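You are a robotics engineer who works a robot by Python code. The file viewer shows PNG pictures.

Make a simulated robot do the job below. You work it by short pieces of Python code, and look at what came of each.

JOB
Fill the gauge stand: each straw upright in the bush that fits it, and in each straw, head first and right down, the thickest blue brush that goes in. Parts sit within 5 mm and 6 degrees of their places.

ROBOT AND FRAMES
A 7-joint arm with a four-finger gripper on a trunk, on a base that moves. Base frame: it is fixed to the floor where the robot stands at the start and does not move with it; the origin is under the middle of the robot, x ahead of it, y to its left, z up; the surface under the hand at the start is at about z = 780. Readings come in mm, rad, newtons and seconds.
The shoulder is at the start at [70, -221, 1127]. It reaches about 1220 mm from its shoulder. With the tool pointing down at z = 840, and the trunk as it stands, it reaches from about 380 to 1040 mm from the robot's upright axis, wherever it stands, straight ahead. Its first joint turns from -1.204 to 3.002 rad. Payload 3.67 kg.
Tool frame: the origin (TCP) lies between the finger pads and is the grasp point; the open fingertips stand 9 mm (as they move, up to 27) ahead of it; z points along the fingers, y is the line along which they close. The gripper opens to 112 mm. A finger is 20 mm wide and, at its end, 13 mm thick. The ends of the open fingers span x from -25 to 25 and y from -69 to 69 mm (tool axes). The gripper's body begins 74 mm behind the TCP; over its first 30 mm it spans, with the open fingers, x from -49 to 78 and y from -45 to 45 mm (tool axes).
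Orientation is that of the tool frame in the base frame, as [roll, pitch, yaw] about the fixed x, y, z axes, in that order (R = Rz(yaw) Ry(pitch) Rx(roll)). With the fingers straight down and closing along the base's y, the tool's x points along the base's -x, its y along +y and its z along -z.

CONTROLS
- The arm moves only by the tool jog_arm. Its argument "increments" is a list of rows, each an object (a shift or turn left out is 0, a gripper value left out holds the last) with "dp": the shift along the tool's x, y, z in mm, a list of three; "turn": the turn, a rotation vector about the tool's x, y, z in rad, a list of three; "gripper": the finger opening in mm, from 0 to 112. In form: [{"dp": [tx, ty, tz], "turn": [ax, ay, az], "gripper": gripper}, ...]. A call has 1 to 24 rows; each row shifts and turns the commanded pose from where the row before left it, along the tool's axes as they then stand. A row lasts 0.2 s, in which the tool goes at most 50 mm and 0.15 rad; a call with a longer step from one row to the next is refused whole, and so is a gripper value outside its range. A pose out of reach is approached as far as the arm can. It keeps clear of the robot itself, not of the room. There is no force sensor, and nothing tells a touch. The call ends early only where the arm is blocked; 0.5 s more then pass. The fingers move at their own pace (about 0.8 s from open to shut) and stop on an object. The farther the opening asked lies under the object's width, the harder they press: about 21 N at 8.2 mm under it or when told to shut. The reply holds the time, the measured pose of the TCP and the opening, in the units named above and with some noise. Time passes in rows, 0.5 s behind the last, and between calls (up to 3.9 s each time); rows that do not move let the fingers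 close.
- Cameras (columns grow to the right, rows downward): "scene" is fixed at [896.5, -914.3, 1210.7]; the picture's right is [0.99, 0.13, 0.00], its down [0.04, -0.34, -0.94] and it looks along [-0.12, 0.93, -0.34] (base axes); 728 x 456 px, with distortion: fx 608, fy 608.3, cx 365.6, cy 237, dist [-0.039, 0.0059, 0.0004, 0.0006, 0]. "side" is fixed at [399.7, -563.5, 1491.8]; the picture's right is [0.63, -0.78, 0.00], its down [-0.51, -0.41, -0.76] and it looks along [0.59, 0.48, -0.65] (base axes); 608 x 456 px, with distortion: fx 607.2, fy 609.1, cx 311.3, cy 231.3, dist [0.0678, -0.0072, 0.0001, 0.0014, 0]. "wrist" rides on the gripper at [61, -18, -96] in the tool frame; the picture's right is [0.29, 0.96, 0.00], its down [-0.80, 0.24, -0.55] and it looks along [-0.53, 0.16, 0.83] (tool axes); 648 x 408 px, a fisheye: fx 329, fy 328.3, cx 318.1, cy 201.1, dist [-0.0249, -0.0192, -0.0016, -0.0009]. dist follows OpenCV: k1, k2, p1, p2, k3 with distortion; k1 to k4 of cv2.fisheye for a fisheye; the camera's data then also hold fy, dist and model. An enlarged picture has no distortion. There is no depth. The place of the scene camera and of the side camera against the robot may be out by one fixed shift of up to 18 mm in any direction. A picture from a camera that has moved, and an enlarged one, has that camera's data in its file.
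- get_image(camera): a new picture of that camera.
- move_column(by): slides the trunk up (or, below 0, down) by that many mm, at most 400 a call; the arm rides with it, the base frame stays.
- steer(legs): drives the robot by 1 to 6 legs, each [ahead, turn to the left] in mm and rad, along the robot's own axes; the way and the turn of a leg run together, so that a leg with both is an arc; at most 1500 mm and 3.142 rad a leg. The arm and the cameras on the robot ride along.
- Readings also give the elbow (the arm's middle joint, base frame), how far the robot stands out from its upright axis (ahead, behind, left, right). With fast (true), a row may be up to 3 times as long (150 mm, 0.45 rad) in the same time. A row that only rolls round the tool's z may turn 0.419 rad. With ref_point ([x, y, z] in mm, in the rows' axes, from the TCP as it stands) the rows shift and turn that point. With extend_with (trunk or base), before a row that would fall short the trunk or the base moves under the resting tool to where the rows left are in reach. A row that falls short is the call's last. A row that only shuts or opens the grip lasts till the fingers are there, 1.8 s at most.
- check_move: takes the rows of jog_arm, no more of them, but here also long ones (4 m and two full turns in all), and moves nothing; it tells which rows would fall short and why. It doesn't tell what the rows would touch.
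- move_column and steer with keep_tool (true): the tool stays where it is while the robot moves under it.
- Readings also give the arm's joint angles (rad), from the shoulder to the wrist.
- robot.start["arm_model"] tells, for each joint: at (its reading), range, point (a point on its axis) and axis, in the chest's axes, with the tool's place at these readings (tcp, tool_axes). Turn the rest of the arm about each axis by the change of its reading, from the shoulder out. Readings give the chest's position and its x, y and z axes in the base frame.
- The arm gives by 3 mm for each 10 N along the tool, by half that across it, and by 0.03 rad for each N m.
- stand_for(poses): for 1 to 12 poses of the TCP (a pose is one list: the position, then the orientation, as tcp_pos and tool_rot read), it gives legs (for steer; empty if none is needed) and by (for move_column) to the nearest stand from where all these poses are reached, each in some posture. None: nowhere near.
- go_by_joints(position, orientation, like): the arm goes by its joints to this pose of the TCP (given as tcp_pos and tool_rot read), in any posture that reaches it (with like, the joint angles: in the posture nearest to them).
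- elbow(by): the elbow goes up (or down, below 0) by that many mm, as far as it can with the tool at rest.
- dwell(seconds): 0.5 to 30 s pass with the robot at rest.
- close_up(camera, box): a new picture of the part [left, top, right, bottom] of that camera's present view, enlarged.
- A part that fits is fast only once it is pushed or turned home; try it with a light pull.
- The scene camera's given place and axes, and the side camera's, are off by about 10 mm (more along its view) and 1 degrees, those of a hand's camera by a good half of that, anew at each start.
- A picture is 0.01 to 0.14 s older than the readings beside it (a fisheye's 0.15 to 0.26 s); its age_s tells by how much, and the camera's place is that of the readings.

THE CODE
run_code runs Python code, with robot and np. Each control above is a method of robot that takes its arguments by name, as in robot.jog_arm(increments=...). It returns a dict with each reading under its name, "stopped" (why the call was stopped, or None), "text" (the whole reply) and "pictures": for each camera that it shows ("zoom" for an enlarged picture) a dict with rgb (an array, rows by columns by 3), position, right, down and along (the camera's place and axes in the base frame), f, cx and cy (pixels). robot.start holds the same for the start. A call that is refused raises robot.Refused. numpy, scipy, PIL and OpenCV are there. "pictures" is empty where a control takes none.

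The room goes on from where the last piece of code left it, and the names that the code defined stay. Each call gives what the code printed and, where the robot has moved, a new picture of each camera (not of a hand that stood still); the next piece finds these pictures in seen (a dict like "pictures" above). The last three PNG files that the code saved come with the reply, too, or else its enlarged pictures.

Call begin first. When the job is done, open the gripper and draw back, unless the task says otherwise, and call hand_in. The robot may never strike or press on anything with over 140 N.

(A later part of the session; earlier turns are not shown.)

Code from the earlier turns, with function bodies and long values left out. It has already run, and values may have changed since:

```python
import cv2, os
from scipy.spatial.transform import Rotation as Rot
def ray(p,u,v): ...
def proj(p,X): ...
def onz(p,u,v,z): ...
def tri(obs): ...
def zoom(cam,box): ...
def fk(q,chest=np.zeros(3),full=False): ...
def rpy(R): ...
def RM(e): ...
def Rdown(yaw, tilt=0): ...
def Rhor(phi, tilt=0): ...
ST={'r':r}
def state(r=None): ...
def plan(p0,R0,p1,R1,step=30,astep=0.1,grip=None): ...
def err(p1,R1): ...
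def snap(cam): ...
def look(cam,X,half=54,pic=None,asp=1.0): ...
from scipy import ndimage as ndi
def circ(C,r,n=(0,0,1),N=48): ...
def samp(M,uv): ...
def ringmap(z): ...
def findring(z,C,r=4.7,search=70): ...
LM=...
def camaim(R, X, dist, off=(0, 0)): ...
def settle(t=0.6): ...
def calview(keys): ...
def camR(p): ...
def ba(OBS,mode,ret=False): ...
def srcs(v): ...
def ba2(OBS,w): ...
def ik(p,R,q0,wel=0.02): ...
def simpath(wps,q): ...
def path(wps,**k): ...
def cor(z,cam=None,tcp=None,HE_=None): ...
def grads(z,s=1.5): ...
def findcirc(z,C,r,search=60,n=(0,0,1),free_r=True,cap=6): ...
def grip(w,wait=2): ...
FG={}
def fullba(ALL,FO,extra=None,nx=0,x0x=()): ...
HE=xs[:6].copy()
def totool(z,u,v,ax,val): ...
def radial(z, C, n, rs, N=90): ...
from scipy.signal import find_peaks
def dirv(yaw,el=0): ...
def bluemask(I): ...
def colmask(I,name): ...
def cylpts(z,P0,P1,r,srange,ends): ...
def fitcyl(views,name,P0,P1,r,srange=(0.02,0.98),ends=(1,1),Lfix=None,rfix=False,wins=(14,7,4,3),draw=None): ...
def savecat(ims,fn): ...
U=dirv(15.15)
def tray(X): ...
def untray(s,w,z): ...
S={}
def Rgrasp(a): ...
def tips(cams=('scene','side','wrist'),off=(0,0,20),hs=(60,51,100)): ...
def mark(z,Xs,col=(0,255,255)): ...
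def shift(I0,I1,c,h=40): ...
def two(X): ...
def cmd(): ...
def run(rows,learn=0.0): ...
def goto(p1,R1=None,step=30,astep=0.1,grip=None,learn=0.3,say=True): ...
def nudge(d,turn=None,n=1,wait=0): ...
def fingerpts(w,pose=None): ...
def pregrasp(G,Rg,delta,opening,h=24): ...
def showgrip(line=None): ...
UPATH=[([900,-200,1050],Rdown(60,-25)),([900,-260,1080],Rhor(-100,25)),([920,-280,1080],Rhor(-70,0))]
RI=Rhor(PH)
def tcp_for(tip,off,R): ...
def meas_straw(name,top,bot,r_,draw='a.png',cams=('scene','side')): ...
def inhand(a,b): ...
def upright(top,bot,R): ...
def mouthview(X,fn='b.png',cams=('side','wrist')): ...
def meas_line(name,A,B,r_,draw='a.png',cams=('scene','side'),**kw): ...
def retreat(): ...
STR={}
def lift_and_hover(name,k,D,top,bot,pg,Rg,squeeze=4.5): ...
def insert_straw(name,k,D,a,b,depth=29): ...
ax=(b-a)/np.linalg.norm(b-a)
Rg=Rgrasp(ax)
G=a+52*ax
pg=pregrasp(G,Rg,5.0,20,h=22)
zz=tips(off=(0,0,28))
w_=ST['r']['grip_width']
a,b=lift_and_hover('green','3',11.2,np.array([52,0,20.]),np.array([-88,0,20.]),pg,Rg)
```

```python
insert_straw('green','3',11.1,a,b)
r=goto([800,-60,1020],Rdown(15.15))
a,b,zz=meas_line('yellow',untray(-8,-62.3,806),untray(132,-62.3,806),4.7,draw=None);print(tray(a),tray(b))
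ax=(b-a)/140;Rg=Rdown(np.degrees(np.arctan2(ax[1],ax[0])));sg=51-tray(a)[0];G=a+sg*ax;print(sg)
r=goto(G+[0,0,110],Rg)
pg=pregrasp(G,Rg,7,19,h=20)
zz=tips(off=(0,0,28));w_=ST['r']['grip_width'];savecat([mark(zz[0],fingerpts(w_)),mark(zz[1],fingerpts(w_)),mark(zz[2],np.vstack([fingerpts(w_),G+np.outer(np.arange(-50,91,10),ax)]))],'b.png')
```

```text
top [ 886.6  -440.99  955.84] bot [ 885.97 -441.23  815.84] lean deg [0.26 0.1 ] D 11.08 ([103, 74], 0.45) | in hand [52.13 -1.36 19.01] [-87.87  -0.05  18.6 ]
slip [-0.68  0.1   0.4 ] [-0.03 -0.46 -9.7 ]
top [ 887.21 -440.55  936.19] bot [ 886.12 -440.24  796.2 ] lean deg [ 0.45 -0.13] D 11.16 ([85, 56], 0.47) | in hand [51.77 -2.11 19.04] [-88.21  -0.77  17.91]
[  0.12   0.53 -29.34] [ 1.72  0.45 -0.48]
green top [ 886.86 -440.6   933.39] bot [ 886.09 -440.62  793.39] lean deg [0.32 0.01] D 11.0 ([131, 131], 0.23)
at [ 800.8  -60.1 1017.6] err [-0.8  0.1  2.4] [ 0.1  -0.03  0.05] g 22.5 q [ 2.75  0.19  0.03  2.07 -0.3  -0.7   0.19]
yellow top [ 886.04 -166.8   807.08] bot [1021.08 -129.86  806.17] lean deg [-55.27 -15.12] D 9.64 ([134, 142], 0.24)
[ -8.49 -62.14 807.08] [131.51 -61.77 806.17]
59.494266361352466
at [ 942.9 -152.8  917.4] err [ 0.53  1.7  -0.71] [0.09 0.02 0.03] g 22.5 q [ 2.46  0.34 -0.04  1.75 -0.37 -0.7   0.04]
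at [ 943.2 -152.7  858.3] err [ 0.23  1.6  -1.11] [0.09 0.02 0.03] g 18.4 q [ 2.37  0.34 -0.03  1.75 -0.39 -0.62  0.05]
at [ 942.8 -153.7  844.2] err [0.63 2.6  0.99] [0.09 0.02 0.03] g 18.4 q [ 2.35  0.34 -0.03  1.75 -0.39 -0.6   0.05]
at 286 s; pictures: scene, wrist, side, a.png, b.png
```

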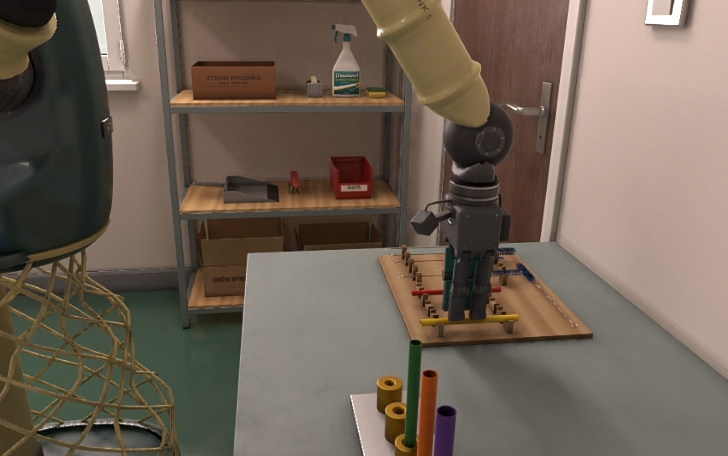

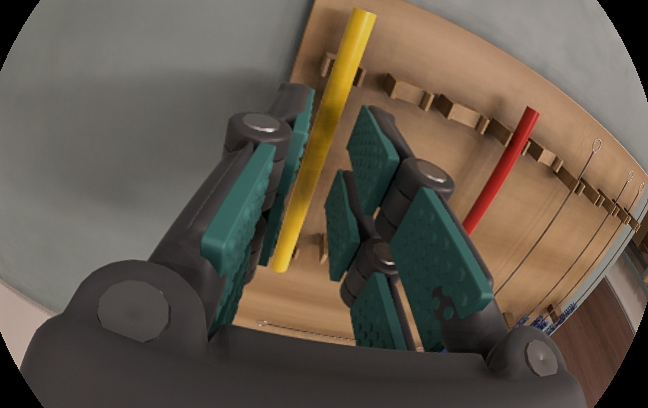

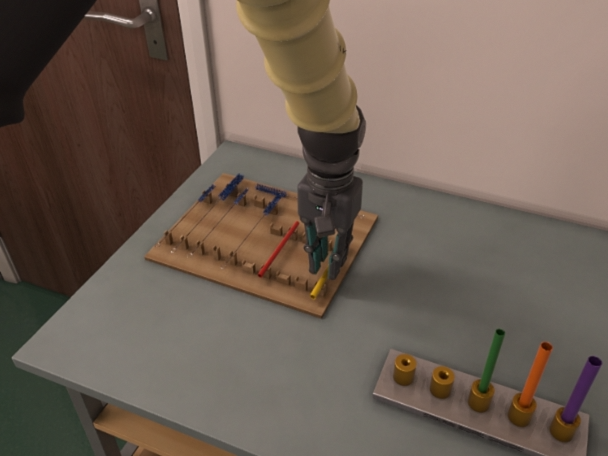

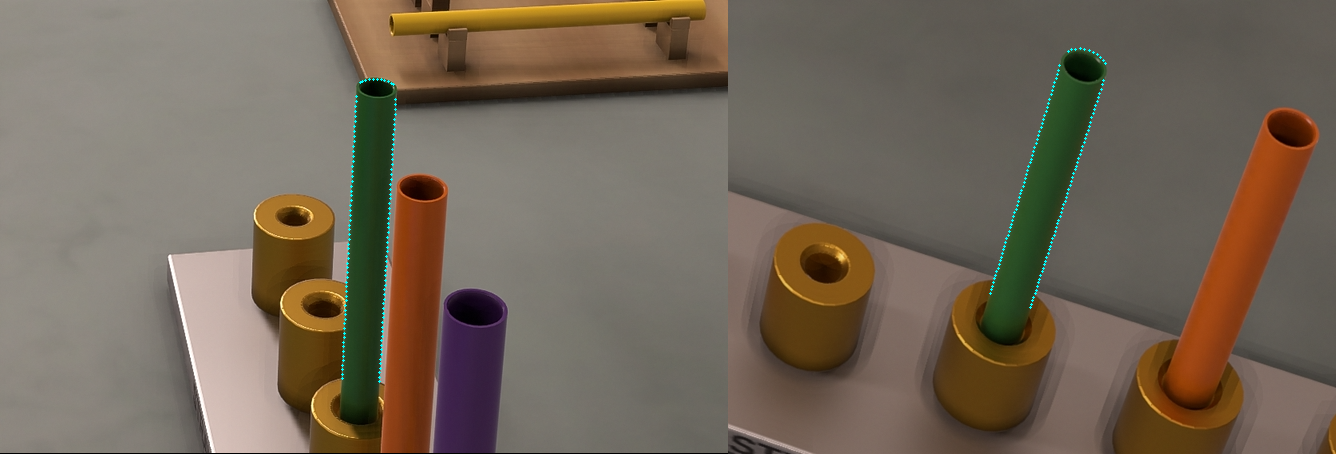

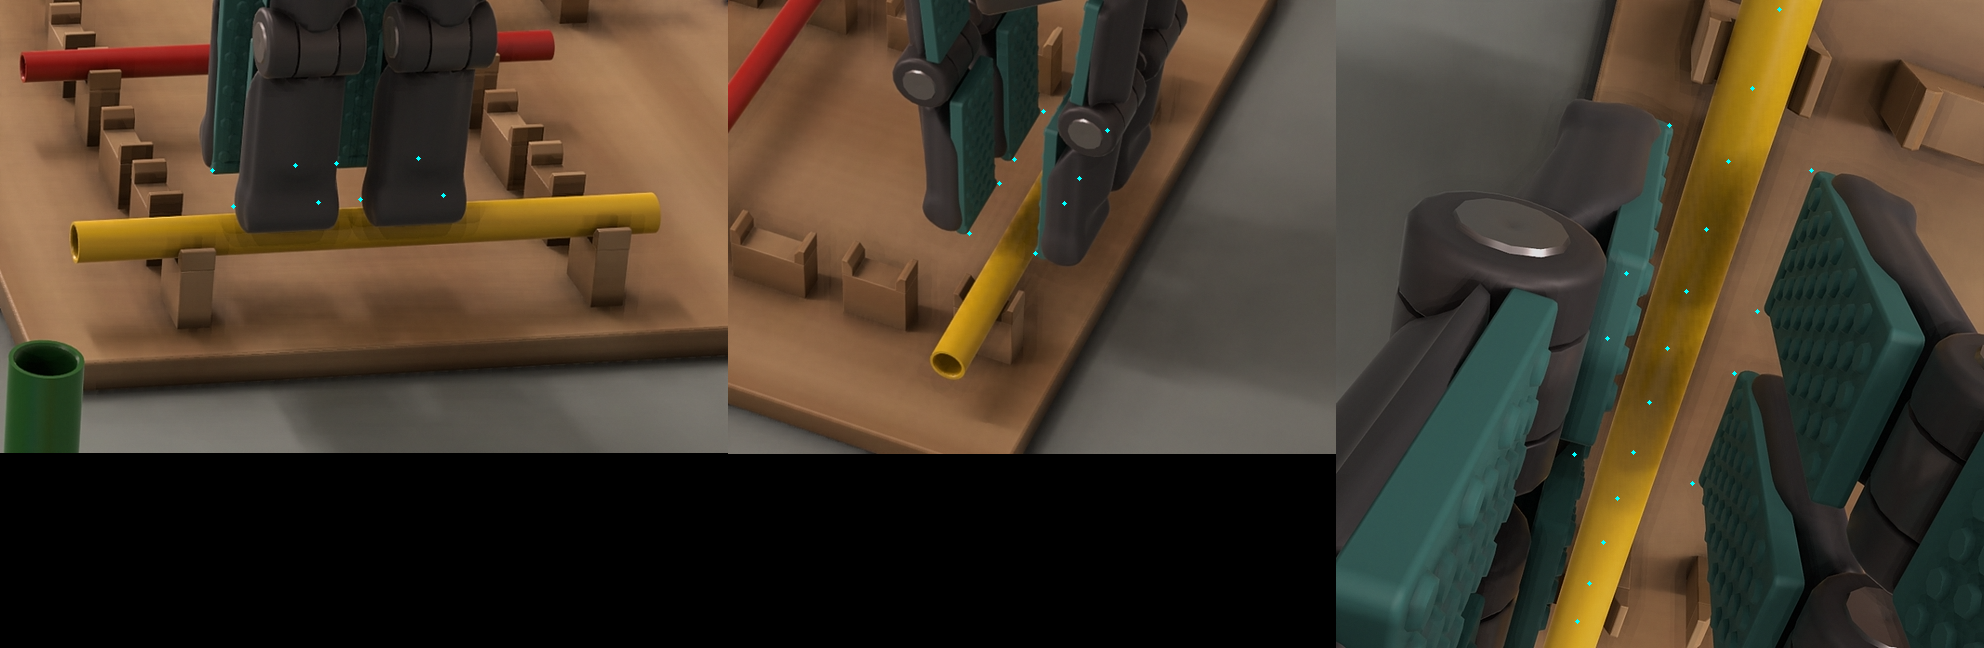

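```python
a,b=lift_and_hover('yellow','2',9.4,np.array([59.5,-0.5,18.]),np.array([-80.5,-0.5,18.]),pg,Rg)
```

```text
at [ 943.3 -150.3  825.1] err [ 0.13 -0.8   0.09] [ 0.12 -0.09  0.03] g 18.4 q [ 2.31  0.34 -0.03  1.74 -0.39 -0.58  0.06]
grip 9.1
at [ 860.6 -379.3  969.2] err [ 0.15  0.4  -3.15] [-0.03 -0.1  -0.29] g 9.1 q [ 2.23 -0.02 -0.41  2.24 -2.24 -1.29  0.17]
top [ 872.78 -393.7  1027.83] bot [ 871.8  -393.76  887.84] lean deg [0.4  0.02] D 9.4 ([121, 87], 0.44) | in hand [60.84 -0.43 18.98] [-79.15   0.34  18.48]
at [ 860.5 -377.8  909.2] err [ 0.08 -0.27  0.44] [-0.11 -0.01 -0.21] g 9.1 q [ 2.11  0.   -0.38  2.19 -2.21 -1.34  0.23]
top [ 872.45 -391.48  970.01] bot [ 872.64 -391.25  830.03] lean deg [-0.08 -0.1 ] D 9.43 ([100, 77], 0.36) | in hand [60.3 -1.4 18.1] [-79.68  -0.93  17.52]
end - bush [0.41 1.53 4.47]
at 305 s; pictures: scene, wrist, side, a.png, b.png, c.png
```

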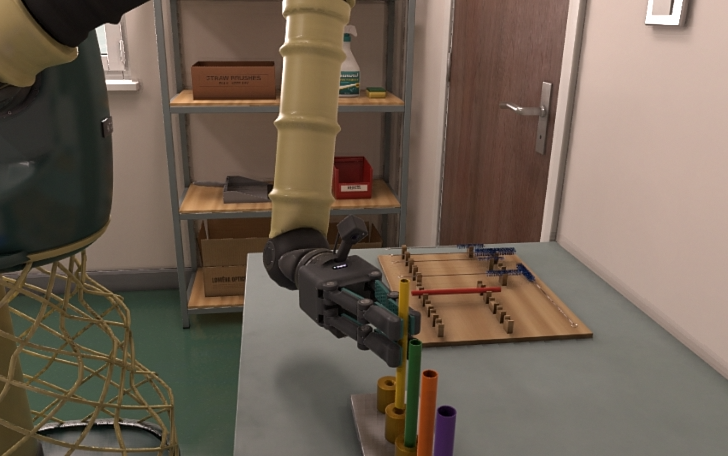

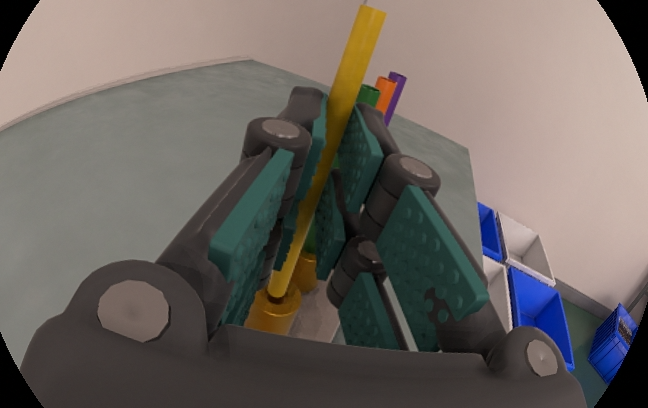

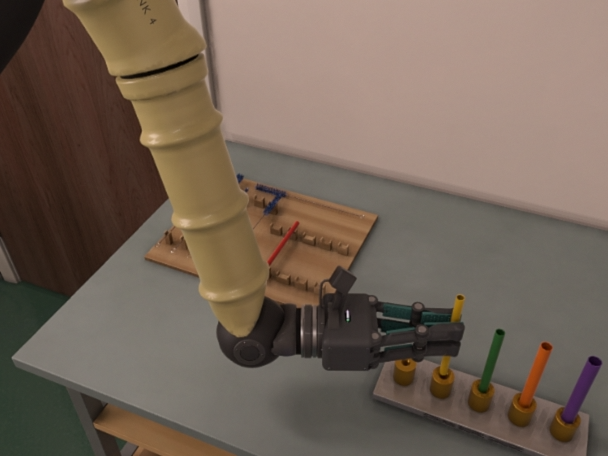

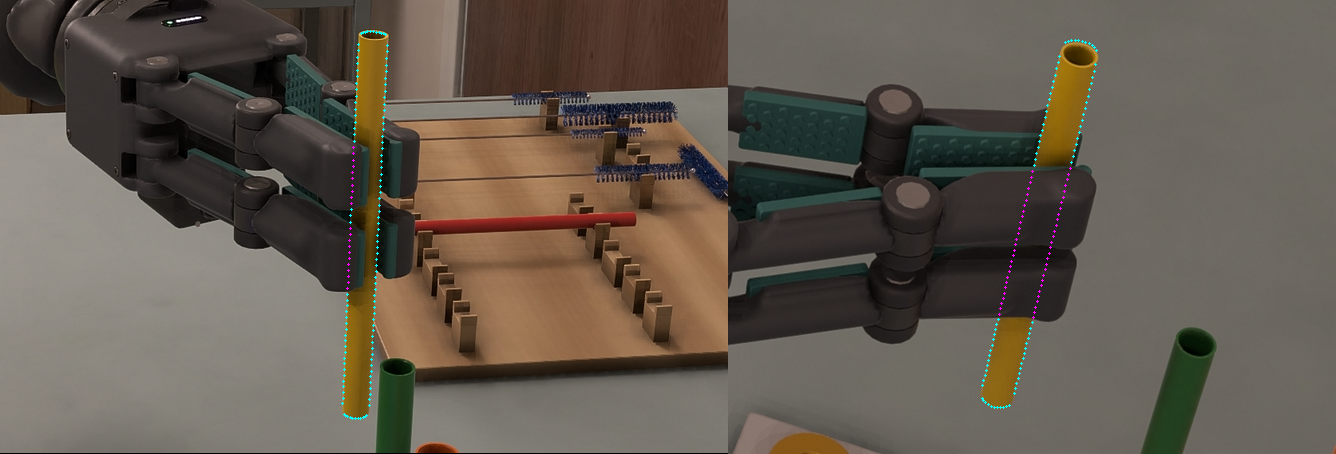

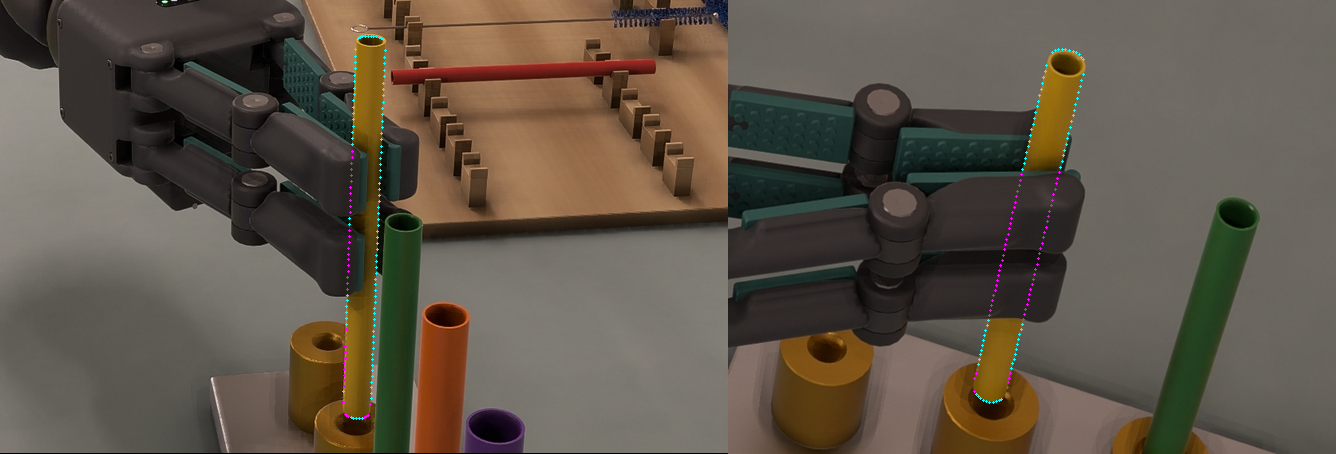

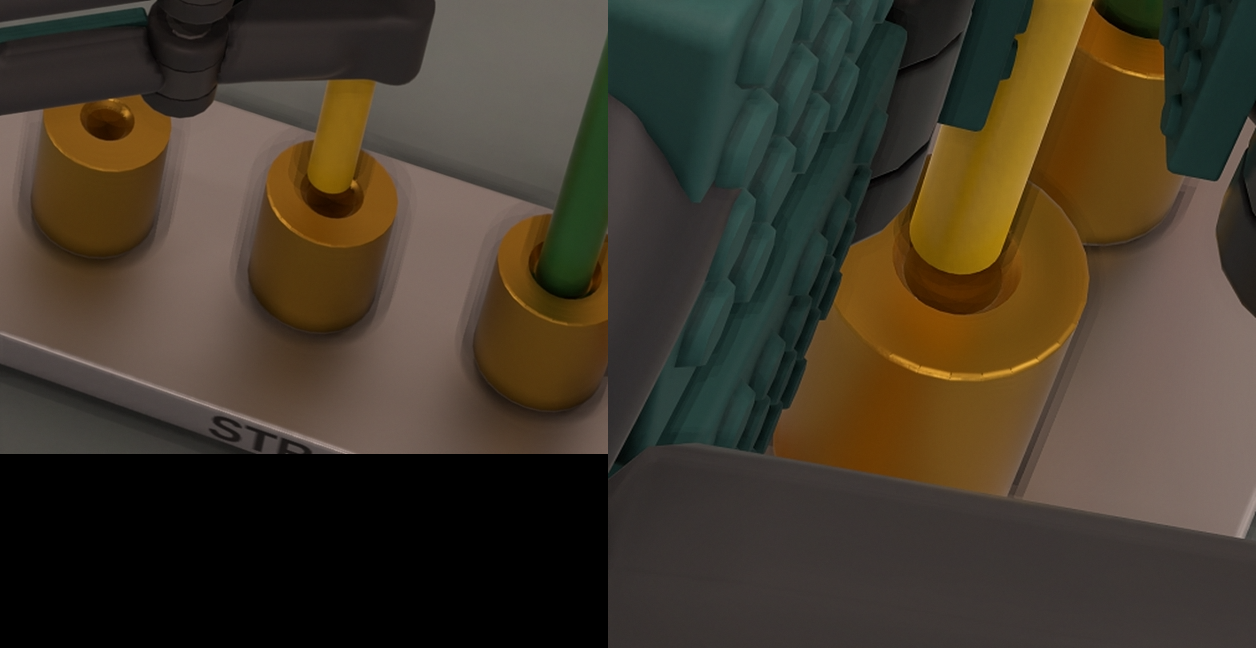

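```python
def insert_straw(name,k,D,a,b,depth=29):
    top,bot=inhand(a,b);e=b-LM[k]
    def m(draw=None):
        p,R=cmd();return meas_line(name,p+R@top,p+R@bot,D/2,draw=draw,srange=(0.02,0.8),ends=(1,0))
    nudge([-0.85*e[0],-0.85*e[1],-(e[2]-3)],n=1);nudge([0,0,-12],n=5);settle()
    a,b,zz=m('a.png');t2,b2=inhand(a,b);print('slip',t2-top,b-LM[k])
    assert abs((t2-top)[0])<2.2 and (b-LM[k])[2]<-6
    nudge([0,0,-(depth+(b-LM[k])[2])],n=7);settle()
    a,b,zz=m();print(b-LM[k],state()[0]-cmd()[0])
    grip(D+12,4);retreat();path(UPATH[::-1],say=False)
    a,b,zz=meas_line(name,LM[k]+[0,0,108],LM[k]-[0,0,32],D/2,srange=(0.02,0.7),ends=(1,0));STR[name]=(a,b)
insert_straw('yellow','2',9.4,a,b)
Rg=Rdown(15.15);G=untray(51,30.8,807)
r=goto(G+[0,0,110],Rg)
pg=pregrasp(G,Rg,7,18,h=20)
zz=tips(off=(0,0,28));w_=ST['r']['grip_width'];savecat([mark(zz[0],fingerpts(w_)),mark(zz[1],fingerpts(w_)),mark(zz[2],np.vstack([fingerpts(w_),G+np.outer(np.arange(-50,91,10),U)]))],'b.png')
```

```text
yellow top [ 871.4  -392.69  955.19] bot [ 871.81 -392.65  815.19] lean deg [-0.17 -0.02] D 9.51 ([96, 61], 0.26)
slip [-1.34  0.5  -0.51] [ -0.42   0.13 -10.36]
yellow top [ 871.76 -392.84  936.79] bot [ 871.96 -392.88  796.79] lean deg [-0.08  0.02] D 9.56 ([93, 61], 0.27)
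[ -0.26  -0.1  -28.76] [ 0.87 -0.03 -1.72]
yellow top [ 873.05 -392.08  933.12] bot [ 872.18 -392.35  793.12] lean deg [0.35 0.11] D 9.38 ([117, 123], 0.25)
at [918.3 -61.7 915.8] err [0.88 0.16 1.2 ] [-0.01 -0.06  0.05] g 20.9 q [ 2.45  0.22  0.04  1.8  -0.32 -0.67  0.14]
at [917.8 -61.3 858.8] err [ 1.38 -0.24 -1.3 ] [ 0.05 -0.05 -0.3 ] g 18.1 q [ 2.36  0.22  0.04  1.8  -0.34 -0.58  0.16]
at [919.1 -62.9 847.3] err [ 0.08  1.36 -1.8 ] [ 0.05 -0.05 -0.3 ] g 18.1 q [ 2.34  0.22  0.04  1.79 -0.34 -0.57  0.16]
at 326 s; pictures: scene, wrist, side, a.png, b.png
```

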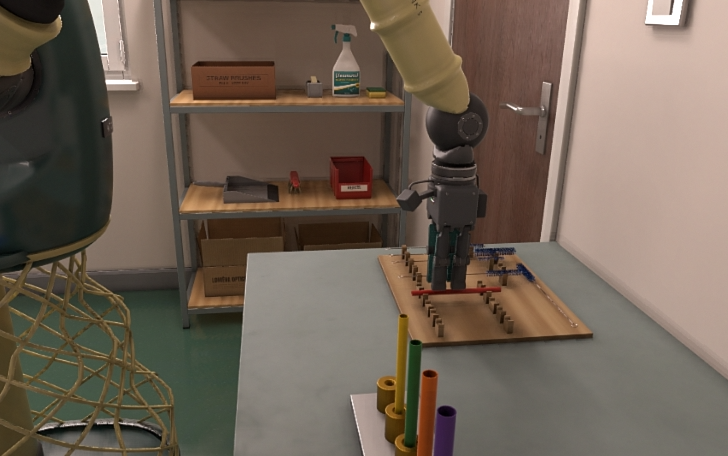

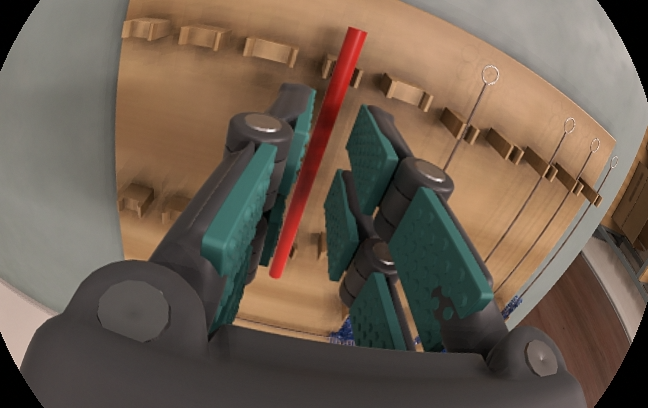

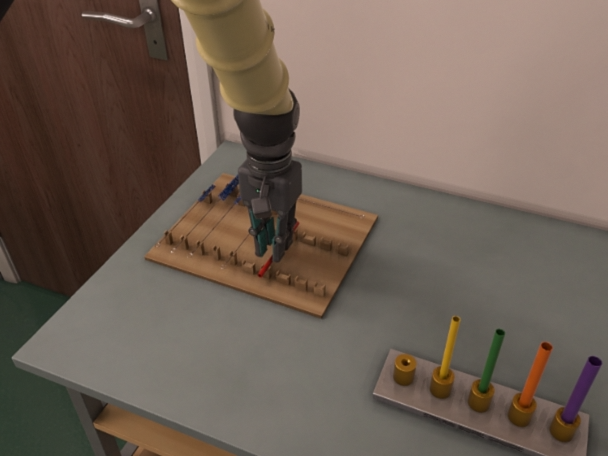

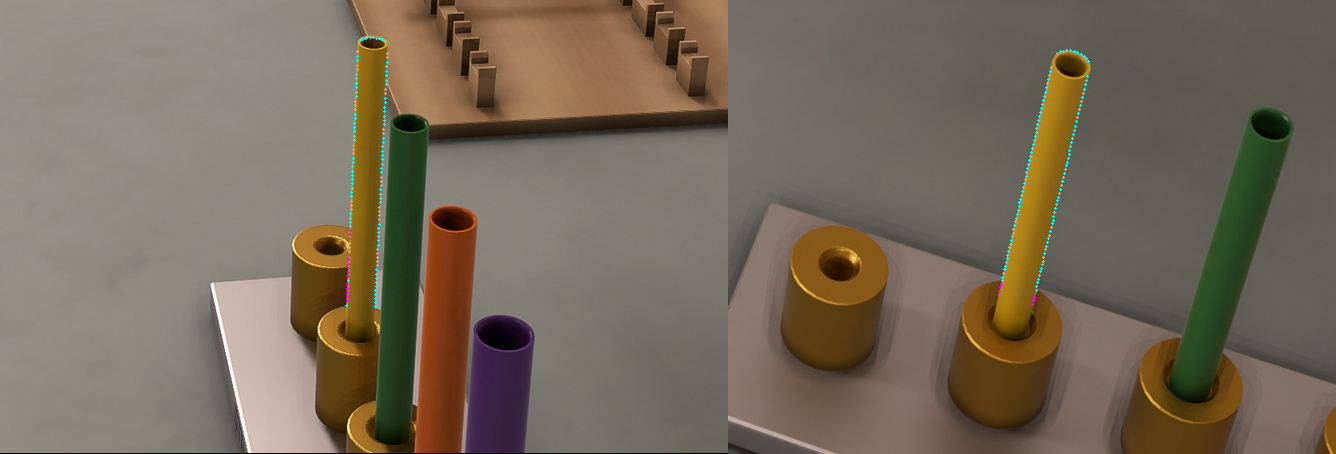

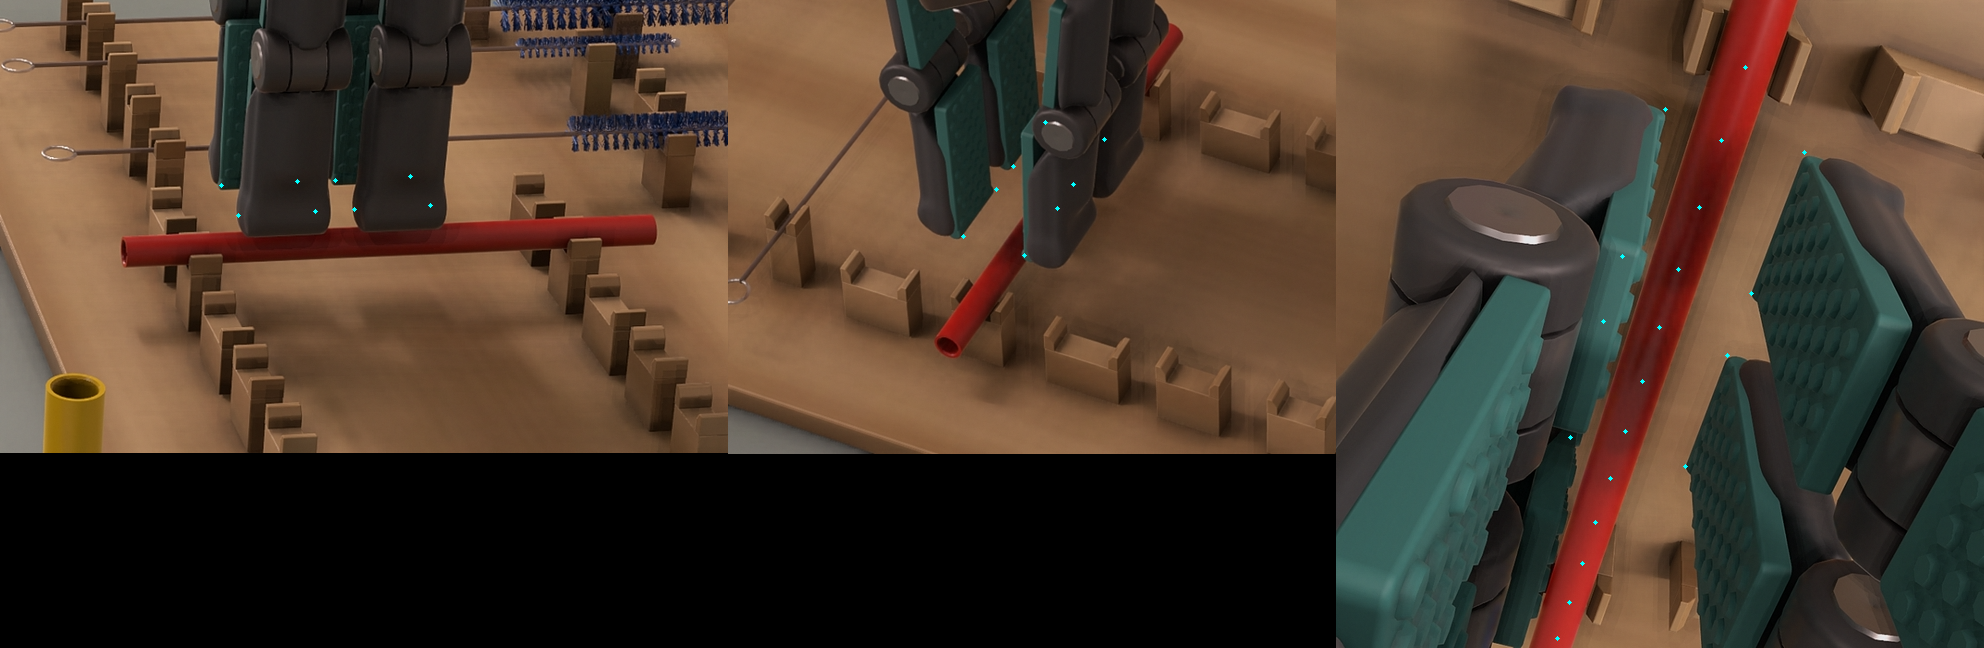

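```python
a,b=lift_and_hover('red','1',7.6,np.array([51,-0.5,18.]),np.array([-89,-0.5,18.]),pg,Rg)
```

```text
at [919.2 -60.7 823.9] err [-0.02 -0.84  1.6 ] [ 0.05 -0.05  0.33] g 18.1 q [ 2.31  0.22  0.04  1.79 -0.34 -0.54  0.17]
grip 7.9
at [ 846.5 -331.4  974.2] err [0.54 0.52 0.33] [ 0.04  0.02 -0.06] g 7.9 q [ 2.26 -0.09 -0.33  2.28 -2.13 -1.3   0.14]
top [ 857.8  -343.05 1026.47] bot [ 857.32 -343.77  886.49] lean deg [0.2  0.29] D 7.73 ([121, 88], 0.28) | in hand [52.04 -1.21 16.21] [-87.94  -0.39  16.44]
at [ 847.4 -332.7  919.5] err [ 0.37  0.22 -1.  ] [-0.05 -0.23 -0.05] g 7.9 q [ 2.15 -0.06 -0.31  2.23 -2.12 -1.34  0.2 ]
top [ 858.29 -345.48  970.82] bot [ 857.67 -344.89  830.84] lean deg [ 0.25 -0.24] D 7.7 ([120, 86], 0.28) | in hand [52.35 -0.59 16.64] [-87.63   0.35  16.03]
end - bush [-0.84 -0.13  5.31]
at 343 s; pictures: scene, wrist, side, a.png, b.png, c.png
```

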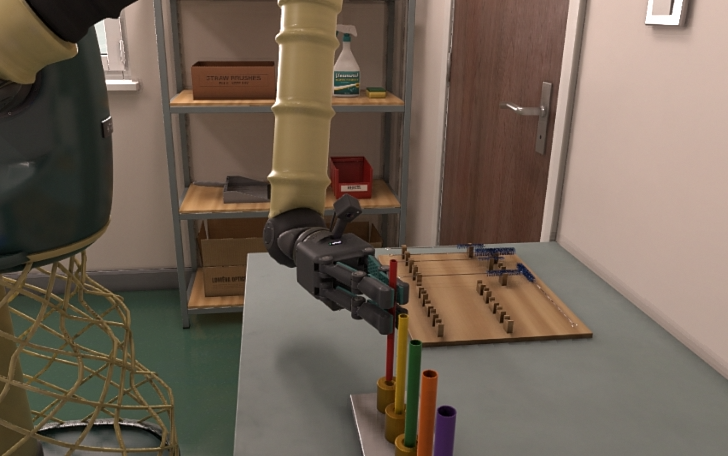

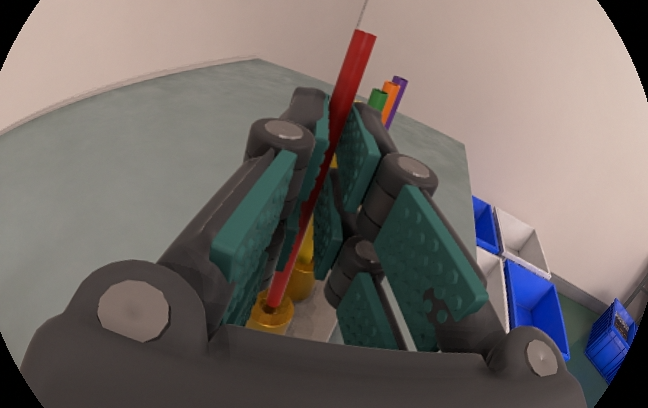

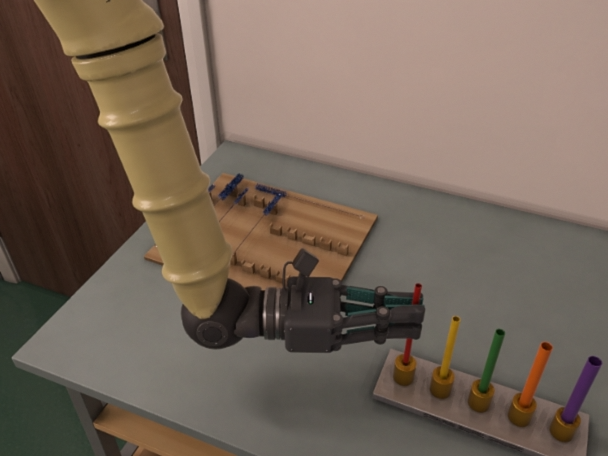

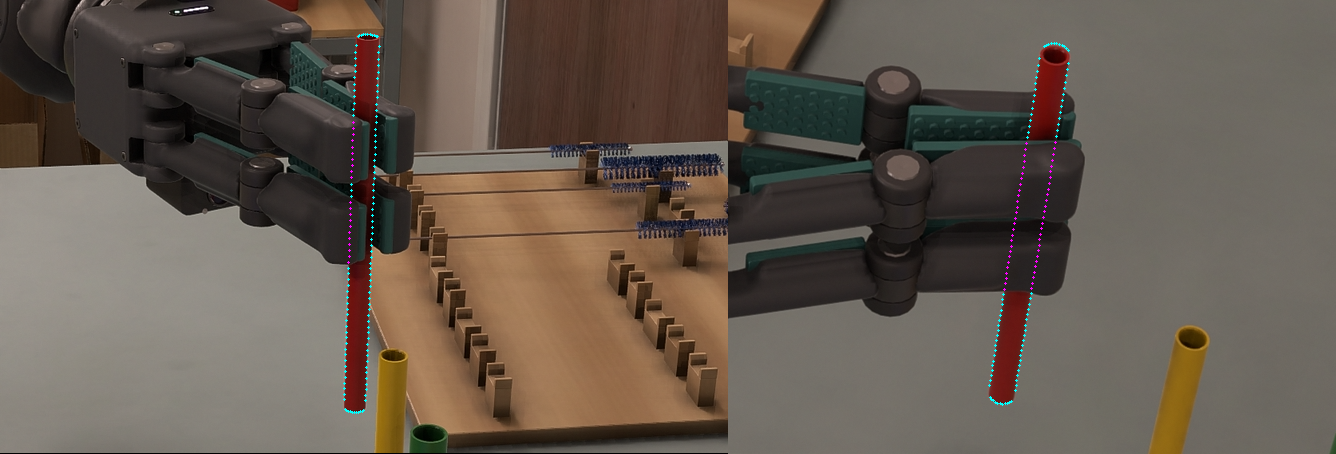

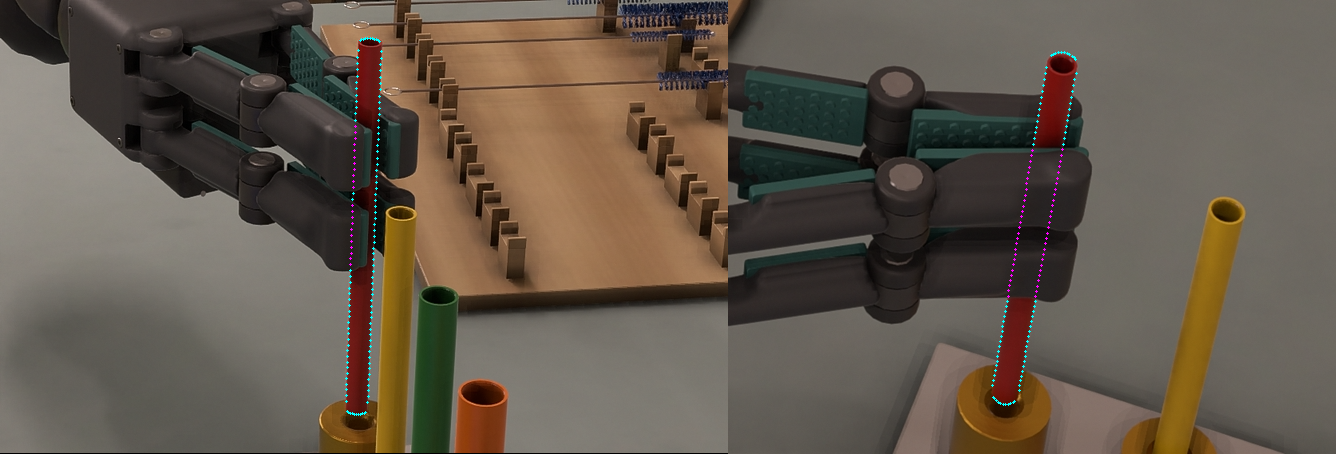

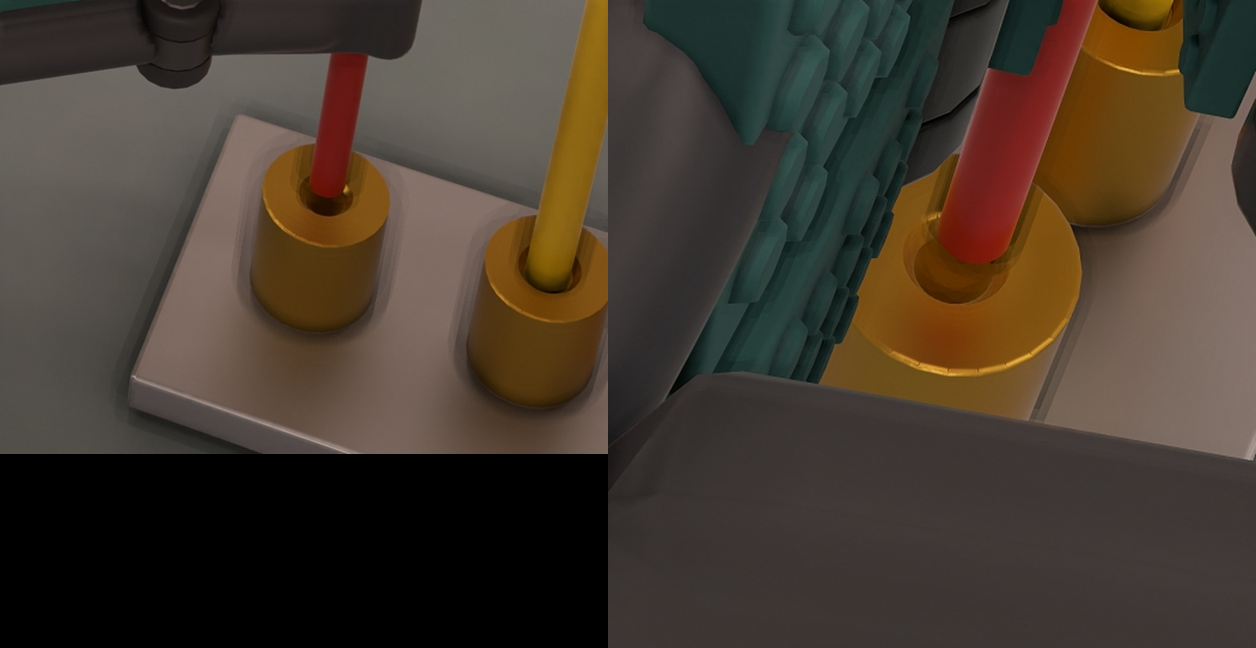

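```python
insert_straw('red','1',7.7,a,b)
OD={'red':7.7,'yellow':9.4,'green':11.0,'orange':12.8,'purple':14.4}
ps=snap('scene');ims=[]
for n_ in OD:
    z=look('scene',STR[n_][0],60,ps,0.63);zc=cor(z);C=STR[n_][0]
    uv,s,rr=findcirc(zc,C,OD[n_]/2,3);o,d=ray(zc,*uv);C2=o+d*((C-o)@d)
    rs=np.arange(OD[n_]/2*0.6,OD[n_]/2*1.2,0.03);pr=radial(zc,C2,(0,0,1),rs);pk=find_peaks(pr,prominence=0.08)[0]
    print(n_,C2-C,[(round(float(2*rs[i]),2),round(float(pr[i]),2)) for i in pk])
    u,v=uv.astype(int);ims.append(cv2.resize(z['rgb'][v-70:v+70,u-80:u+80],None,fx=2,fy=2,interpolation=cv2.INTER_CUBIC))
savecat(ims,'c.png')
Rg=Rdown(15.15);G=untray(51,185.7,807.2)
r=goto(G+[0,0,130],Rg)
pg=pregrasp(G,Rg,5,14,h=16)
zz=tips(off=(0,0,28));w_=ST['r']['grip_width'];savecat([mark(zz[0],fingerpts(w_)),mark(zz[1],fingerpts(w_)),mark(zz[2],np.vstack([fingerpts(w_),G+np.outer(np.arange(-50,91,10),U)]))],'b.png')
```

```text
red top [ 859.38 -344.75  956.19] bot [ 858.7  -344.3   816.19] lean deg [ 0.28 -0.18] D 7.8 ([103, 63], 0.44)
slip [-0.32 -0.67 -0.26] [ 0.19  0.45 -9.34]
red top [ 858.77 -345.66  936.13] bot [ 858.71 -345.01  796.13] lean deg [ 0.03 -0.26] D 7.8 ([104, 61], 0.47)
[  0.19  -0.26 -29.4 ] [ 0.32 -1.93  0.88]
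red top [ 859.44 -344.33  933.34] bot [ 858.72 -344.5   793.34] lean deg [0.29 0.07] D 7.64 ([131, 131], 0.24)
red [0.77 0.24 0.4 ] [(5.52, 4.5), (6.96, 5.37)]
yellow [-0.75  0.2   0.45] [(7.02, 5.24), (8.46, 5.63), (10.5, 3.11)]
green [0.39 0.28 0.47] [(10.38, 5.48), (11.88, 2.8)]
orange [0.49 0.31 0.49] [(12.18, 5.19)]
purple [0.33 0.1  0.15] [(13.8, 4.75)]
at [878.7  88.9 936. ] err [-0.   -0.93  1.2 ] [0.1 0.2 0.1] g 19.2 q [ 2.46  0.04  0.18  1.8  -0.23 -0.68  0.31]
at [878.7  89.3 855.7] err [-0.   -1.33  0.  ] [0.13 0.09 0.1 ] g 14.5 q [ 2.34  0.02  0.16  1.8  -0.24 -0.56  0.31]
at [877.7  88.3 844.4] err [ 1.   -0.33 -0.7 ] [0.1 0.2 0.1] g 14.5 q [ 2.33  0.01  0.16  1.8  -0.24 -0.55  0.31]
at 364 s; pictures: scene, wrist, side, a.png, c.png, b.png
```

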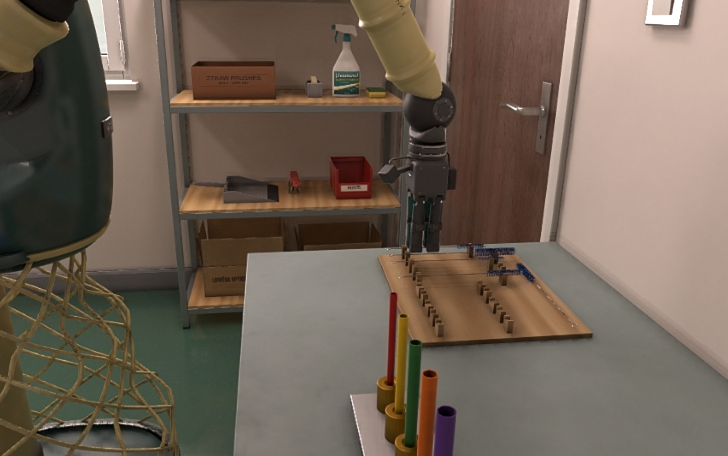

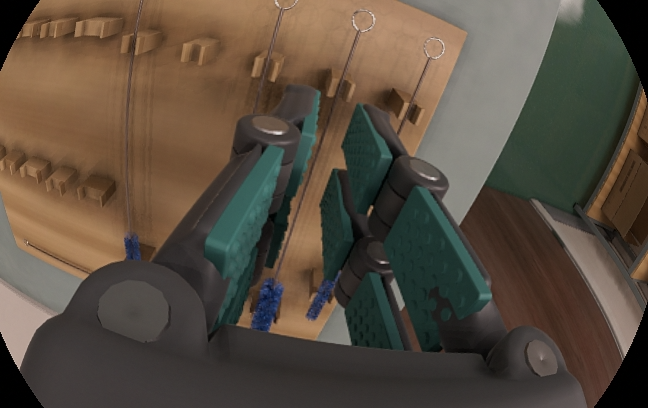

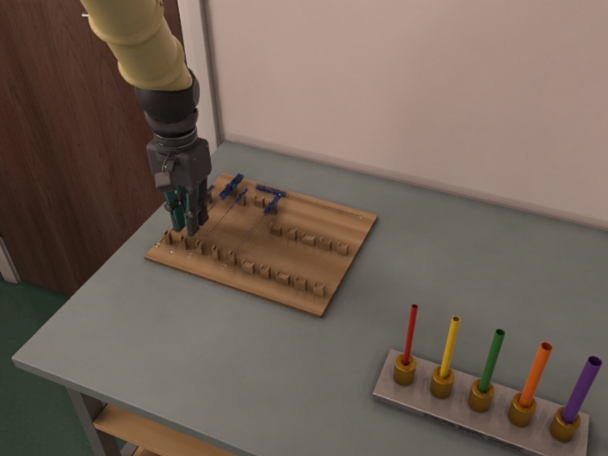

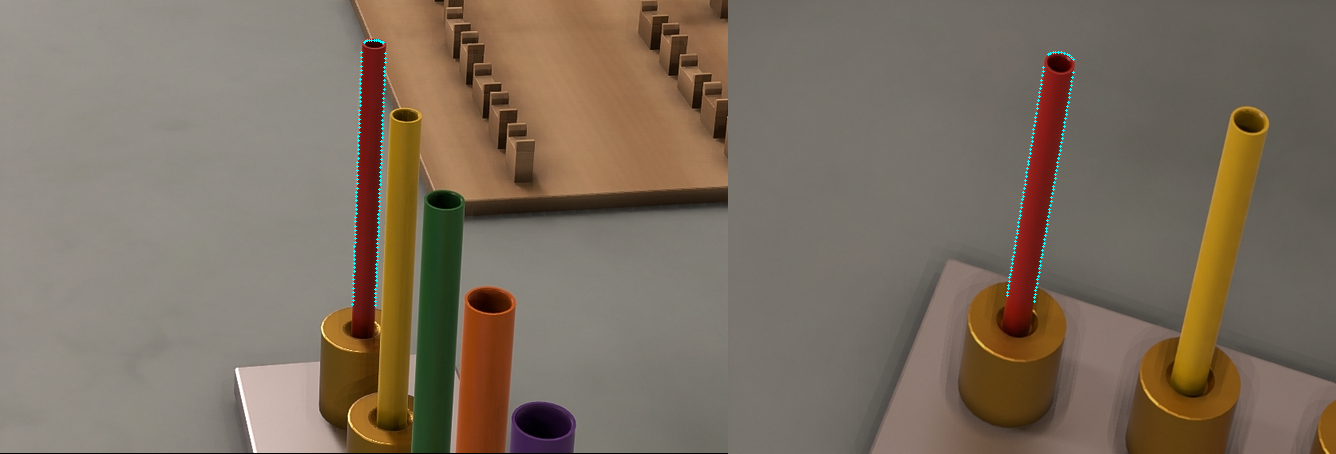

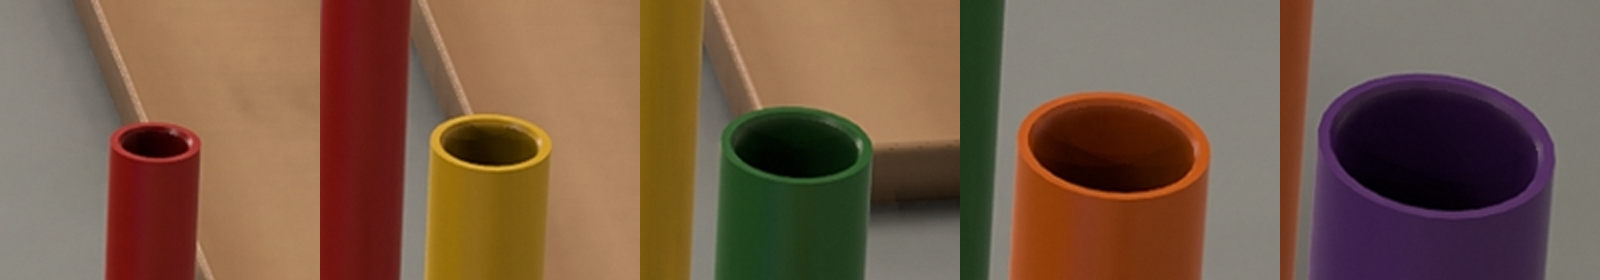

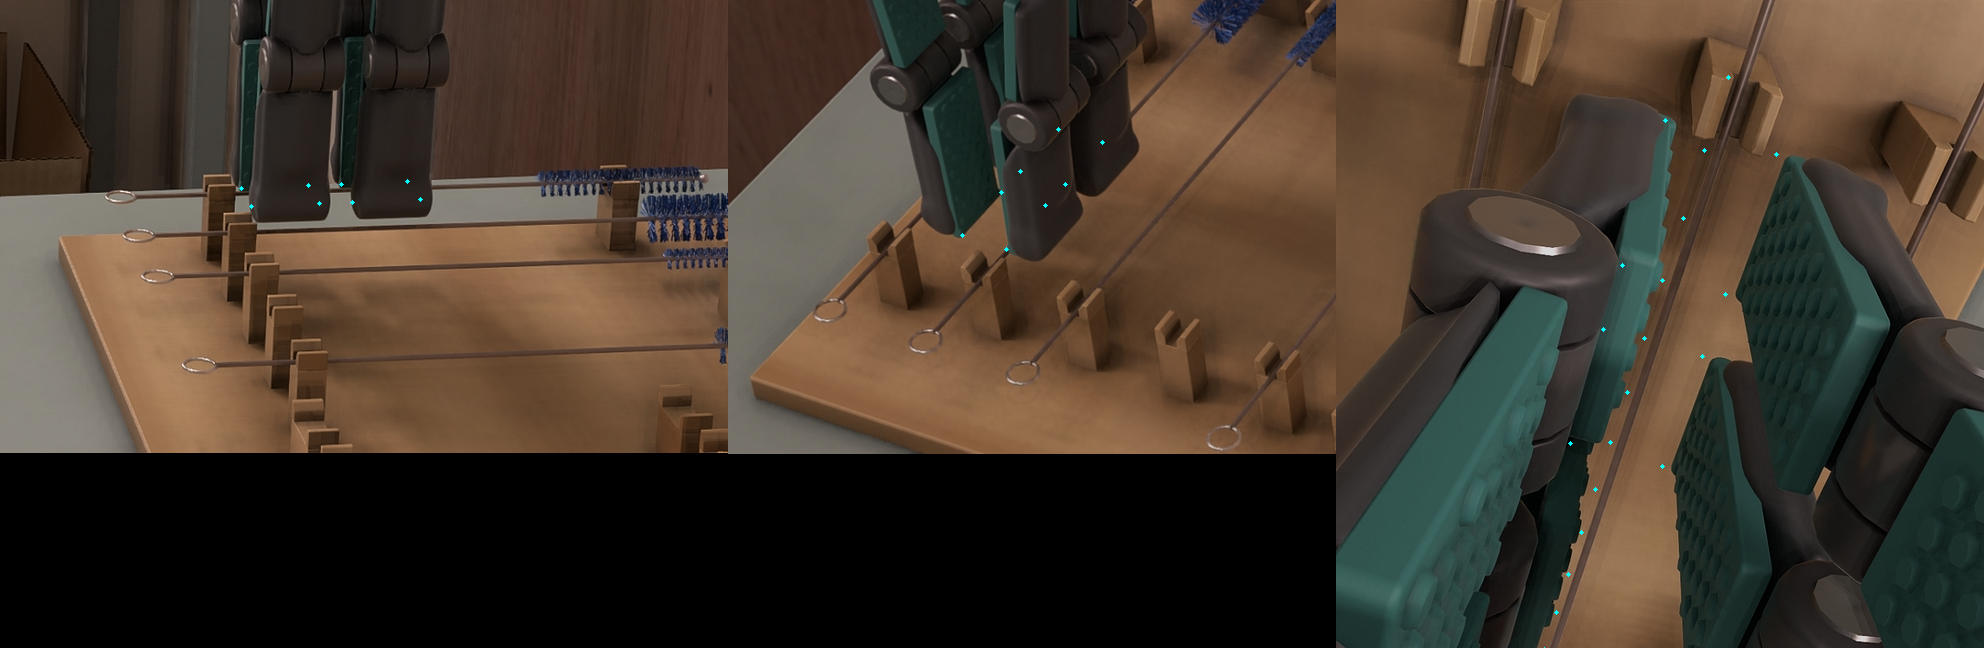

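```python
def toolcam(z):
    # camera of a wrist picture, in tool axes (free of reading noise)
    o=dict(z);Rc=np.array([[.2883,.9576,.0003],[-.7979,.2404,-.5528],[-.5293,.1591,.8334]]).T@Rot.from_rotvec(HE[3:]/1000).as_matrix()
    o['right'],o['down'],o['along']=Rc.T;o['position']=np.array([61,-18,-96.])+HE[:3];return o
def wire_y(z,zfun,xs=np.arange(-35,60,1.0),draw=None,yr=6):
    c=toolcam(z);I=z['rgb'].astype(float);Mp=ndi.gaussian_filter(I[...,0]-I[...,2],1.0)
    best=None
    for sl in np.arange(-0.04,0.0401,0.002):
        ys=np.arange(-yr,yr,0.1)
        def Sx(dy):
            X=np.stack(np.broadcast_arrays(xs[None,:],ys[:,None]+dy+sl*xs[None,:],zfun(xs)[None,:]),-1)
            return samp(Mp,proj(c,X.reshape(-1,3))).reshape(len(ys),-1)
        c0=(Sx(-0.3)+Sx(0.3)+Sx(0))/3;sc=np.clip(np.minimum(Sx(-1.2),Sx(1.2))-c0,0,40).mean(1)
        if best is None or sc.max()>best[0]:best=(sc.max(),ys[sc.argmax()],sl)
    if draw:
        im=z['rgb'].copy()
        for q in proj(c,[[x,best[1]+best[2]*x,zfun(np.array([x]))[0]] for x in xs[::5]]):cv2.circle(im,(int(q[0]),int(q[1])),2,(0,255,255),-1)
        savecat([im],draw)
    return best
c=toolcam(FG[15][2])
def tt(c,u,v,ax,val):o,d=ray(c,u,v);return o+d*(val-o[ax])/d[ax]
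print([tt(c,*uv,0,x) for uv,x in [((322,68),25),((441,108),25),((390,248),5),((364,311),-5),((324,420),-25)]],tt(toolcam(FG[0][2]),384,86,0,25))
zw=cmd()[0][2]-807.2
print(zw,wire_y(zz[2],lambda x:zw+0*x))
r=goto(pg,Rg,step=4,learn=0);settle()
p,R=cmd();z=look('wrist',p+R@[8,0,20],100);zw=p[2]-807.2
print(wire_y(z,lambda x:zw+0*x,draw='b.png'))
savecat(tips(cams=('scene','side')),'a.png')
```

```text
[array([25.  , -7.49, 25.61]), array([25.  ,  7.72, 24.23]), array([ 5.  ,  8.18, 25.76]), array([-5.  ,  7.81, 25.53]), array([-25.  ,   8.08,  26.53])] [25.    0.84 25.01]
36.710000000000036 (np.float64(13.67527462084402), np.float64(0.5999999999999766), np.float64(0.0020000000000000365))
at [879.7  87.8 827.2] err [-1.    0.17  0.5 ] [0.1 0.2 0.1] g 14.5 q [ 2.3   0.01  0.15  1.79 -0.24 -0.53  0.31]
(np.float64(10.935754562474584), np.float64(1.1999999999999744), np.float64(0.0020000000000000365))
at 366 s; pictures: scene, wrist, side, b.png, a.png
```

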